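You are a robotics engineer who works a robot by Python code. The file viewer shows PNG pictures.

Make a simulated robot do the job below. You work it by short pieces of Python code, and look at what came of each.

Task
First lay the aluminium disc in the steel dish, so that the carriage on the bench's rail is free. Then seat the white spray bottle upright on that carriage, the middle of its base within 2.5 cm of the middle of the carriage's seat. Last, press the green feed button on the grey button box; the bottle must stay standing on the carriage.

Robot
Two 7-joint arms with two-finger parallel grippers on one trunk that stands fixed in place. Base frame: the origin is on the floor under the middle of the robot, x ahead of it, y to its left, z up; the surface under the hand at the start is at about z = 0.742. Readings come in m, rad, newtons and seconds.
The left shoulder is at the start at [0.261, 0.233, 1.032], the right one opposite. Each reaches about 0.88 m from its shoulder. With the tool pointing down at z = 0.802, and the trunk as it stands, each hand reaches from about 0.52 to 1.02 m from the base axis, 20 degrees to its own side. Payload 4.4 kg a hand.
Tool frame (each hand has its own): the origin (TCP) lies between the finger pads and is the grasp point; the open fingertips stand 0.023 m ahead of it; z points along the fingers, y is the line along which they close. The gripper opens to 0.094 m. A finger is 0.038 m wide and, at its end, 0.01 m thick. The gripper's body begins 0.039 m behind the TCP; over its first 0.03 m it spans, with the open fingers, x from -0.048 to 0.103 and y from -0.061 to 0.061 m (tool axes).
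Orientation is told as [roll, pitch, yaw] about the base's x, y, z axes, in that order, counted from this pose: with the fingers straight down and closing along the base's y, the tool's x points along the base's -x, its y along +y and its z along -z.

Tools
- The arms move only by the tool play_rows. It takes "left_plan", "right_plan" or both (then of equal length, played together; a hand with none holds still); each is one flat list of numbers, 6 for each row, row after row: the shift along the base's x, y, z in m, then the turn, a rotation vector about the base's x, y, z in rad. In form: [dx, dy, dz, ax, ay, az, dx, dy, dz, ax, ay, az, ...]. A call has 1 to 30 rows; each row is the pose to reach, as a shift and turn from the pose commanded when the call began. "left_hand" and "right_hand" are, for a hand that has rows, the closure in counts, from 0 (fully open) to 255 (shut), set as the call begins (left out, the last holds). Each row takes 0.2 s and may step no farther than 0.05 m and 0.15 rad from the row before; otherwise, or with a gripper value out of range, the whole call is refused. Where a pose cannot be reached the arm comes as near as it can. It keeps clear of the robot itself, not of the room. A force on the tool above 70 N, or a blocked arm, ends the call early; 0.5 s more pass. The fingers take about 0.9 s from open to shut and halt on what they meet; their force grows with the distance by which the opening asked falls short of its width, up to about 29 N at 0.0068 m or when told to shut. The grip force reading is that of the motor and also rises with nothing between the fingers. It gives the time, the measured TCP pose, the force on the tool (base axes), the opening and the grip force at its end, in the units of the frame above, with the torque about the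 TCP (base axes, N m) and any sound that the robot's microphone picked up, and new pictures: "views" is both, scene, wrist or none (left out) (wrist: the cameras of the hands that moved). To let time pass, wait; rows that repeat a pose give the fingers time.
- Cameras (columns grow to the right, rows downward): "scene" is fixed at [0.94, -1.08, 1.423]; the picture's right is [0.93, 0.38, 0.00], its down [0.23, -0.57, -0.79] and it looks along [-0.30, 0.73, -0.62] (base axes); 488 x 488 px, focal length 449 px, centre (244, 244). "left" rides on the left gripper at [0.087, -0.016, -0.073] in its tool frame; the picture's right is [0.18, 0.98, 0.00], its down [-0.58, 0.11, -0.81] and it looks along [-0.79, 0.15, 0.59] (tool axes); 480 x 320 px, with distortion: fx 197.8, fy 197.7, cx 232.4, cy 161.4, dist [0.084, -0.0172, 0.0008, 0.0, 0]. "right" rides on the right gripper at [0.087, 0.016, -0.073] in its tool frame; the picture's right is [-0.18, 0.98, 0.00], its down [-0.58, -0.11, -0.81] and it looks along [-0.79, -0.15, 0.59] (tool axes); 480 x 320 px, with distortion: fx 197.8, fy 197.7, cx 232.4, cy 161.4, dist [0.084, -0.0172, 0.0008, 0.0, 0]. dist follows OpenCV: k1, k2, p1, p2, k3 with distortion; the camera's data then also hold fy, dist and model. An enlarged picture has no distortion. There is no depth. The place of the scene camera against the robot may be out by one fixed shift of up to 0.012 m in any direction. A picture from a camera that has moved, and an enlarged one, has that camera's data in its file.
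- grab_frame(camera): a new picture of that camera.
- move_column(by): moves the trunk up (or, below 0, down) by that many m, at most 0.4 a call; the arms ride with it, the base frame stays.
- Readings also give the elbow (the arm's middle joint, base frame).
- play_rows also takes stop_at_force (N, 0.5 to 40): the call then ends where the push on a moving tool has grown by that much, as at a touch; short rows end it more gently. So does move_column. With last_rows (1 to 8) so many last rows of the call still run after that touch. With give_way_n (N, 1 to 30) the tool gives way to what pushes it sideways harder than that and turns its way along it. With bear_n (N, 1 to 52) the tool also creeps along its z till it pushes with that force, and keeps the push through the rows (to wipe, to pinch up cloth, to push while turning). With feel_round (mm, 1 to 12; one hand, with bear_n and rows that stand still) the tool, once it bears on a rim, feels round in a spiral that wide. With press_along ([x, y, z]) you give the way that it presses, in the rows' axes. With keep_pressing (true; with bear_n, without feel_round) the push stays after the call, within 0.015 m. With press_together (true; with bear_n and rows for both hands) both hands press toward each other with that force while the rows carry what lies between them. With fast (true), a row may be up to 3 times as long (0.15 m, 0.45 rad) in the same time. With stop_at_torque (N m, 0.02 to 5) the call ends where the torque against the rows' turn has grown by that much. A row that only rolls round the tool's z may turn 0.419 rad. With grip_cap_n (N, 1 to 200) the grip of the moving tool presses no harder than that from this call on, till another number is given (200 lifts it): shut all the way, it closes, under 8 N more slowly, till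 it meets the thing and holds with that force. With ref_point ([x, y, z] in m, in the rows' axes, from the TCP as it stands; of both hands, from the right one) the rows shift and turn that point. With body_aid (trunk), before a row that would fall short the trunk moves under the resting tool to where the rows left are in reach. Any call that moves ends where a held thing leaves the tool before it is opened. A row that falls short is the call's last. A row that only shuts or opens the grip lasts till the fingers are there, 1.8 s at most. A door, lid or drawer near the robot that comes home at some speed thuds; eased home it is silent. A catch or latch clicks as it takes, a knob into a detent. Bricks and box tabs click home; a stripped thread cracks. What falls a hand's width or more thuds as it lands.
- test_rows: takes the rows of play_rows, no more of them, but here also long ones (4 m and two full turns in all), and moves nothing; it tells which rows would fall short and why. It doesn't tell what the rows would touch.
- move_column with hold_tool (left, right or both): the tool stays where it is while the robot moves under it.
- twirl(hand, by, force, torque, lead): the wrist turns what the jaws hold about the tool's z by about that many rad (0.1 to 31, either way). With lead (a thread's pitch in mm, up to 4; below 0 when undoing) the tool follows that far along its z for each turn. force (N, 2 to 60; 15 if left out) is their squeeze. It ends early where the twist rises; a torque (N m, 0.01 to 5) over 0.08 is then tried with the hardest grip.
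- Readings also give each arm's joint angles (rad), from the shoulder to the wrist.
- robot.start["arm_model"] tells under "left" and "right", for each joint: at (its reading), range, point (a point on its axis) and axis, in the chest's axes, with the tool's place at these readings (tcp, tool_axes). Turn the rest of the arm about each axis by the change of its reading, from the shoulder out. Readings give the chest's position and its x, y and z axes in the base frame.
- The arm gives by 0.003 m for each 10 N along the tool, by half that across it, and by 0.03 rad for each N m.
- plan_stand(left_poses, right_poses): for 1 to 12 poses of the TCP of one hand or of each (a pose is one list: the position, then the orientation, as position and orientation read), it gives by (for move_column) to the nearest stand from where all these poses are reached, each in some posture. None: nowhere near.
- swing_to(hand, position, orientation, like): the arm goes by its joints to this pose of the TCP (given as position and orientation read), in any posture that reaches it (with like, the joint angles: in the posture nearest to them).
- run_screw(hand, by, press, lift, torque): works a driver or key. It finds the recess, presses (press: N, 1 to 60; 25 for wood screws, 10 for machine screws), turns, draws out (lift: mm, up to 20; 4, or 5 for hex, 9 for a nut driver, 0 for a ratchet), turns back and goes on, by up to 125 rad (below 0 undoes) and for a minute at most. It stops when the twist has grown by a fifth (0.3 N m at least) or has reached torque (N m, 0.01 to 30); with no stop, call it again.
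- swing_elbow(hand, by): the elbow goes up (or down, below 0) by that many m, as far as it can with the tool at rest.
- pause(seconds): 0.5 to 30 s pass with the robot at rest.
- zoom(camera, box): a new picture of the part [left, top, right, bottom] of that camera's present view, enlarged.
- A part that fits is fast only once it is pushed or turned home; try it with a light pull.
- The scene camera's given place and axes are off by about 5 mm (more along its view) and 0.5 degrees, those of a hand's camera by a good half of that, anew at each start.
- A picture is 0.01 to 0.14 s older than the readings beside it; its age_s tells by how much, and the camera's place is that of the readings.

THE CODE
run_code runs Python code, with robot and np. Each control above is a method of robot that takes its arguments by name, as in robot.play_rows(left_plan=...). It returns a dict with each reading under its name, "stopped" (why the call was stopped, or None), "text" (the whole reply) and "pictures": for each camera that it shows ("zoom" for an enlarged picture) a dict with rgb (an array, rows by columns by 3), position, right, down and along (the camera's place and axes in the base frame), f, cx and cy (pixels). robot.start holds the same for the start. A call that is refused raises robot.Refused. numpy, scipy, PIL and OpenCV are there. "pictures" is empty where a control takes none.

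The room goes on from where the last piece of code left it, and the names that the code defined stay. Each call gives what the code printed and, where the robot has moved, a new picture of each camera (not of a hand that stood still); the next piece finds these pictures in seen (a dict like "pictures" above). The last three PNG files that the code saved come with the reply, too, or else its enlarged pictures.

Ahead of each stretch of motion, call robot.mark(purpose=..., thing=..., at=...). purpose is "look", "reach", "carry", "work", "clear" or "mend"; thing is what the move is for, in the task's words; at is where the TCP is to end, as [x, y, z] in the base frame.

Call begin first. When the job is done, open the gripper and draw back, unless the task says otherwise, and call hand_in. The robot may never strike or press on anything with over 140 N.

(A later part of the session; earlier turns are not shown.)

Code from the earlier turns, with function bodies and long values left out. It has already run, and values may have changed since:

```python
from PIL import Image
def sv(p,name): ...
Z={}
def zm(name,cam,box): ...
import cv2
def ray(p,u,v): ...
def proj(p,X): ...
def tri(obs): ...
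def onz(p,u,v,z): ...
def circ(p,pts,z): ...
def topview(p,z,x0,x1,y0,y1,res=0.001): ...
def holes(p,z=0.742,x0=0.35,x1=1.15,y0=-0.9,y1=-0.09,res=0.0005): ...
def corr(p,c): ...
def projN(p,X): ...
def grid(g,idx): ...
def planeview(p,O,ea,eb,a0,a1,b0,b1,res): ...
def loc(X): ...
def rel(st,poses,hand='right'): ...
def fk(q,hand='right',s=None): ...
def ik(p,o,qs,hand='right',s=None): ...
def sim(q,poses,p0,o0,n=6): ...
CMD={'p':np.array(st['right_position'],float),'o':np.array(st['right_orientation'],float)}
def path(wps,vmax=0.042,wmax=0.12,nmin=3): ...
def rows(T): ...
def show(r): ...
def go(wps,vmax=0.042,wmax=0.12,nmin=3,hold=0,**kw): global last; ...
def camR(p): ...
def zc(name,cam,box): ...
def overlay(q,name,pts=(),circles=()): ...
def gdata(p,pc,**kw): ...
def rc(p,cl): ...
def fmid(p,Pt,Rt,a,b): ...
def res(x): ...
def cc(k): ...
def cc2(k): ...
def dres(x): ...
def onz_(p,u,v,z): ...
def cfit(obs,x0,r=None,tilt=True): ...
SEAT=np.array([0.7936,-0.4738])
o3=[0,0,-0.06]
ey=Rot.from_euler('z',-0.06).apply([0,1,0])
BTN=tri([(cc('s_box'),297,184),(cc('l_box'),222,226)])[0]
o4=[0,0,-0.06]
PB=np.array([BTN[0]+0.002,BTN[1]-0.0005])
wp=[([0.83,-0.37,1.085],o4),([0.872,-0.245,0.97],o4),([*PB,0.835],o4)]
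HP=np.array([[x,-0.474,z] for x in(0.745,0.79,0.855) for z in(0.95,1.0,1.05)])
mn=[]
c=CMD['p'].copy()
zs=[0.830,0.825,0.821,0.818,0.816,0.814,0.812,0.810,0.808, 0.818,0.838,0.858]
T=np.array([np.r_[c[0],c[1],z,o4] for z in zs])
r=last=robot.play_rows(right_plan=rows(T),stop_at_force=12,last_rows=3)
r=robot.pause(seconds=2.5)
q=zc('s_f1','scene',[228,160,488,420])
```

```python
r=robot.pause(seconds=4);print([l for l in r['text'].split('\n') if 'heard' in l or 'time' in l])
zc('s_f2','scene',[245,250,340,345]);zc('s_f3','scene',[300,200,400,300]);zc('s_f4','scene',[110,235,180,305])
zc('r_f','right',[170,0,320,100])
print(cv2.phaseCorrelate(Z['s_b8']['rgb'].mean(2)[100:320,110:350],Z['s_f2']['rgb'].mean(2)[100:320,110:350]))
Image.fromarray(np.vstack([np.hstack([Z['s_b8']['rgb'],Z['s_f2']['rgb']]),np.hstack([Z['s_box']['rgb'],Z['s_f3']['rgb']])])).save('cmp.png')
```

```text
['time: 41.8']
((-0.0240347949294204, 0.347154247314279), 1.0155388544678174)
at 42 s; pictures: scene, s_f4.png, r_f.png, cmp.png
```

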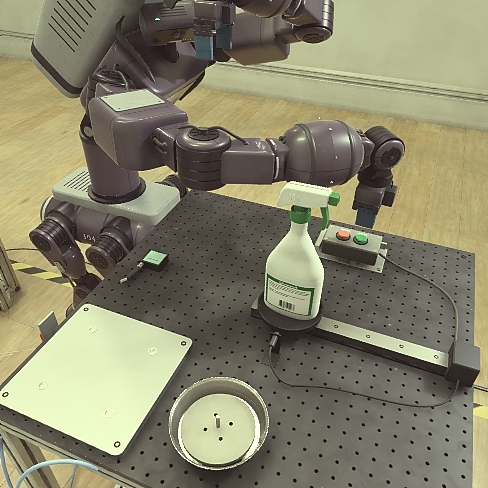

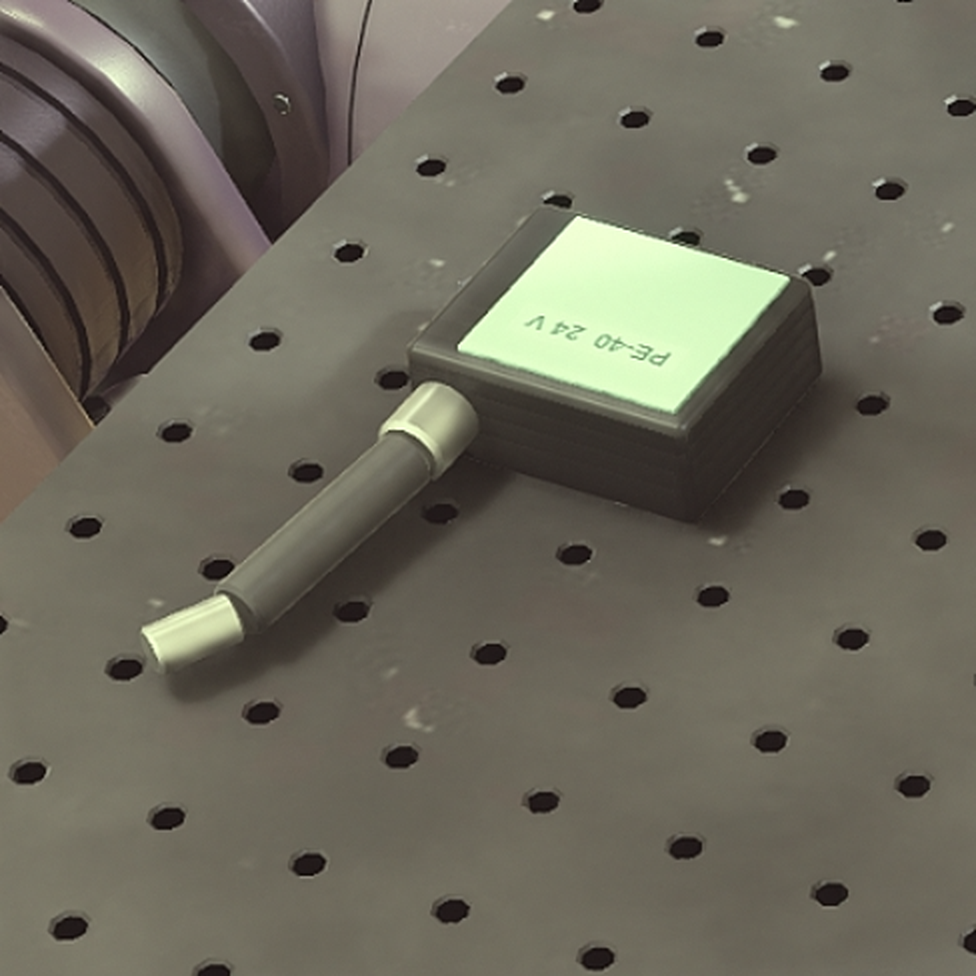

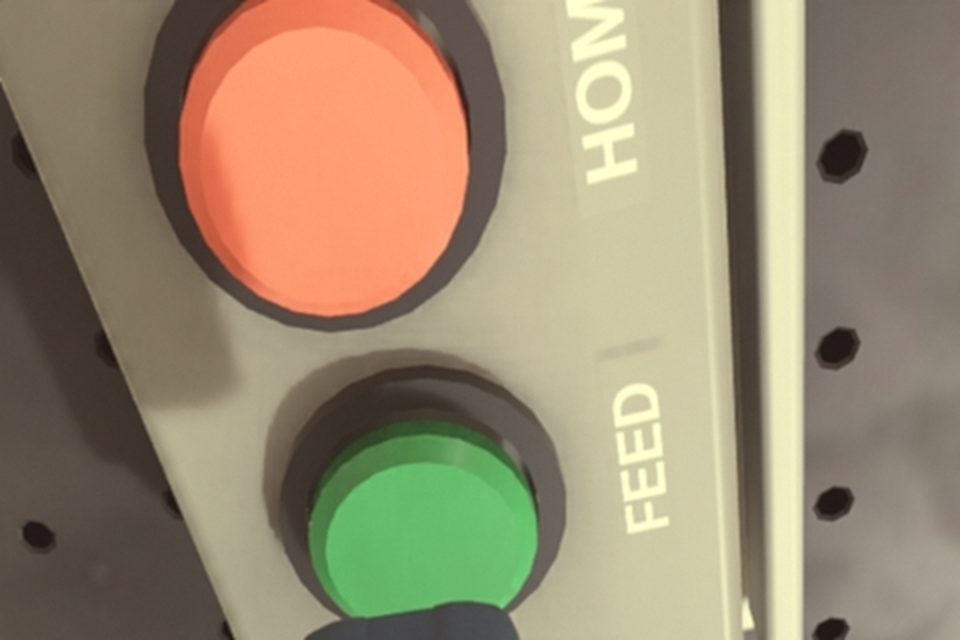

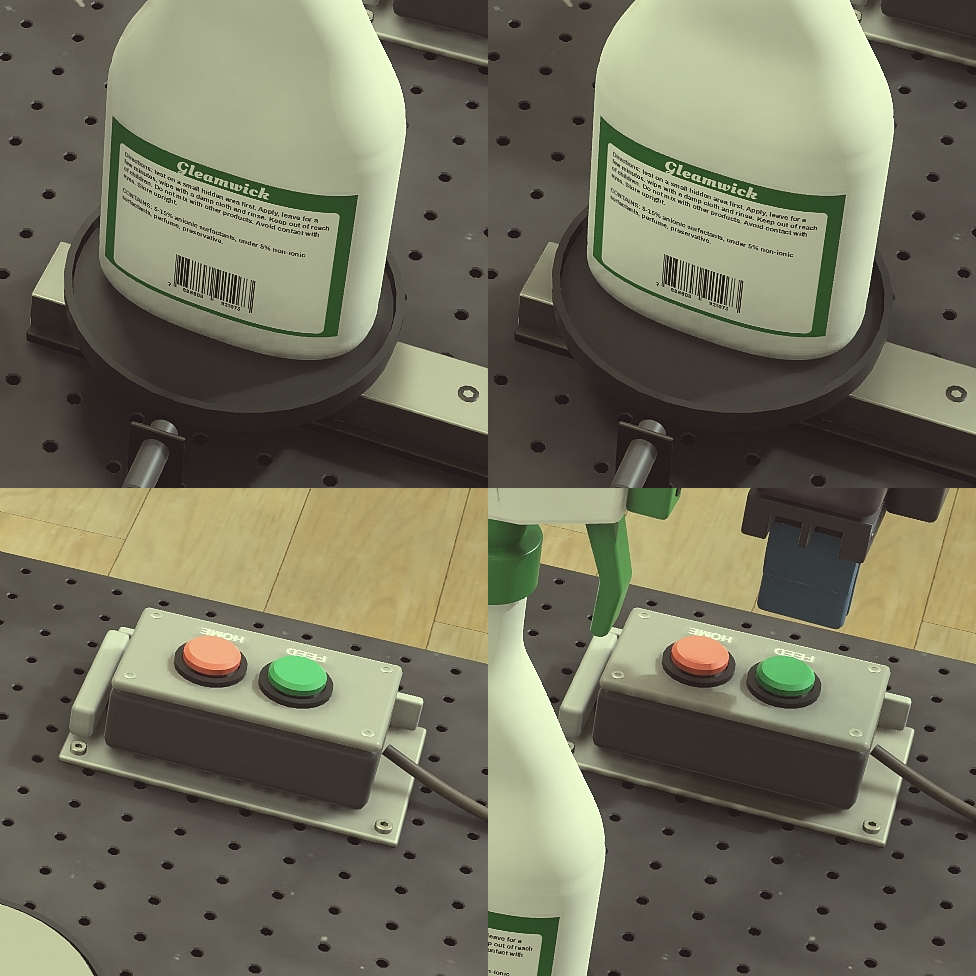

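```python
wp=[([0.872,-0.218,0.90],o4),([0.80,-0.215,0.99],o4)]
T=path(wp);q=np.array(last['right_joint angles']);mn=[]
for t in T:
    q,e=ik(t[:3],t[3:],q,s=last);pts=fk(q,s=last)[2]
    L=np.linspace(pts[3],pts[5],20);mn.append(np.linalg.norm(L[:,None]-HP,axis=2).min())
print(np.round(mn,3))
if min(mn)>0.11:
    robot.mark(purpose='clear',thing='green feed button',at=[0.80,-0.215,0.99])
    r=go(wp,right_hand=0);print(r.get('heard'))
q=zc('s_end','scene',[150,160,478,488])
s8=cc2('s_f2');zb=0.7807
cs=[onz(s8,225,232,zb+0.0854),onz(s8,716,390,zb+0.0854),onz(s8,210,513,zb+0.0146),onz(s8,676,672,zb+0.0146)]
print('base middle',(cs[2]+cs[3])/2+0.02*ey,'seat',SEAT)
```

```text
[0.139 0.137 0.138 0.142 0.149 0.155 0.157]
7 rows
{'stopped': None, 'time': 43.8, 'right_position': [0.8004, -0.2161, 0.9923], 'right_orientation': [0.003, 0.0, -0.058], 'right_wrist_force': [0.1, -0.9, -0.2], 'right_ft_torque': [-0.03, 0.03, -0.01], 'right_gripper_width': 0.0941, 'right_finger_force': 0.0, 'right_joint angles': [2.306, 1.243, -1.223, 1.569, -1.424, 1.744, -2.213], 'right_elbow': [0.5584, -0.4545, 1.087], 'chest position': [0.2096, 0.0011, 1.0301]}
None
base middle [ 0.79409928 -0.47103599  0.7953    ] seat [ 0.7936 -0.4738]
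at 44 s; pictures: scene, right, s_end.png
```

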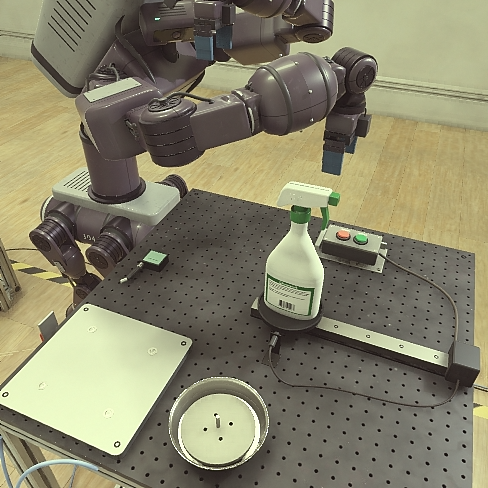

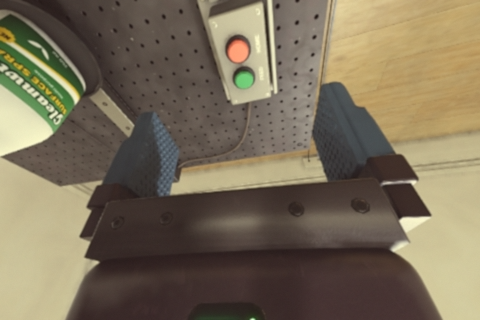

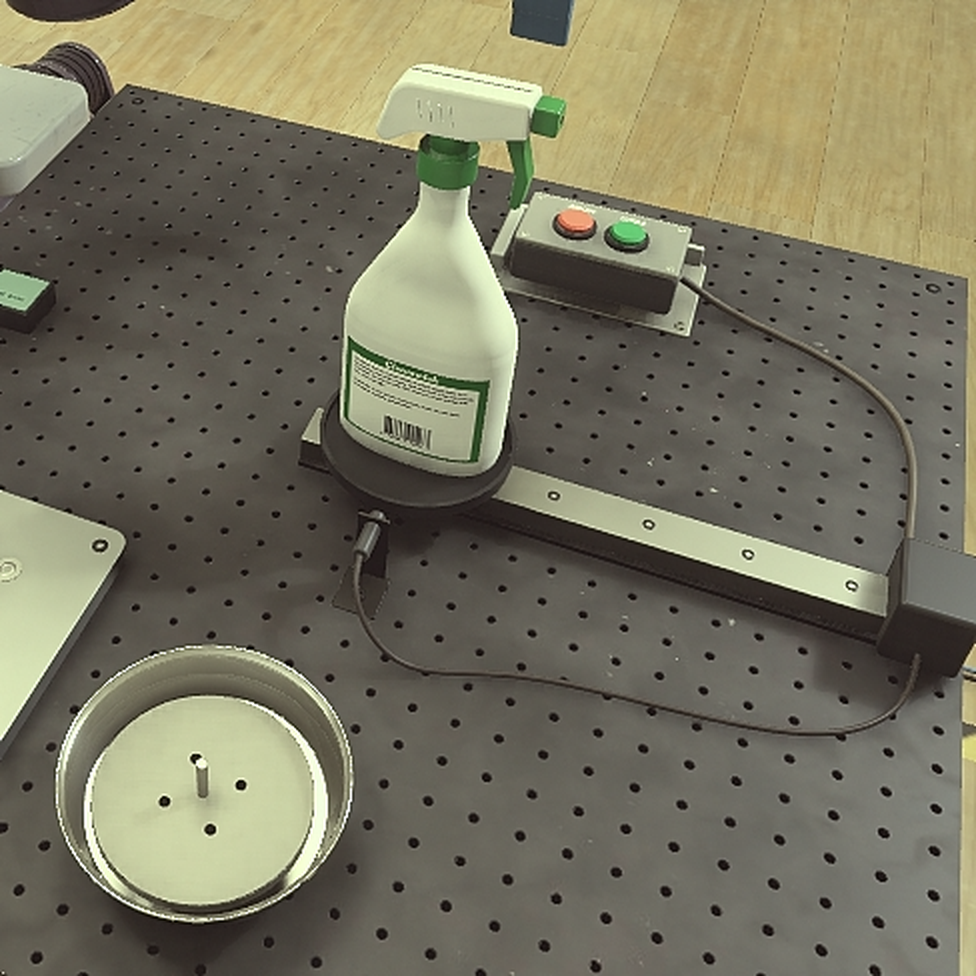

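Request:
hand_in()

```text
Handed in.
```

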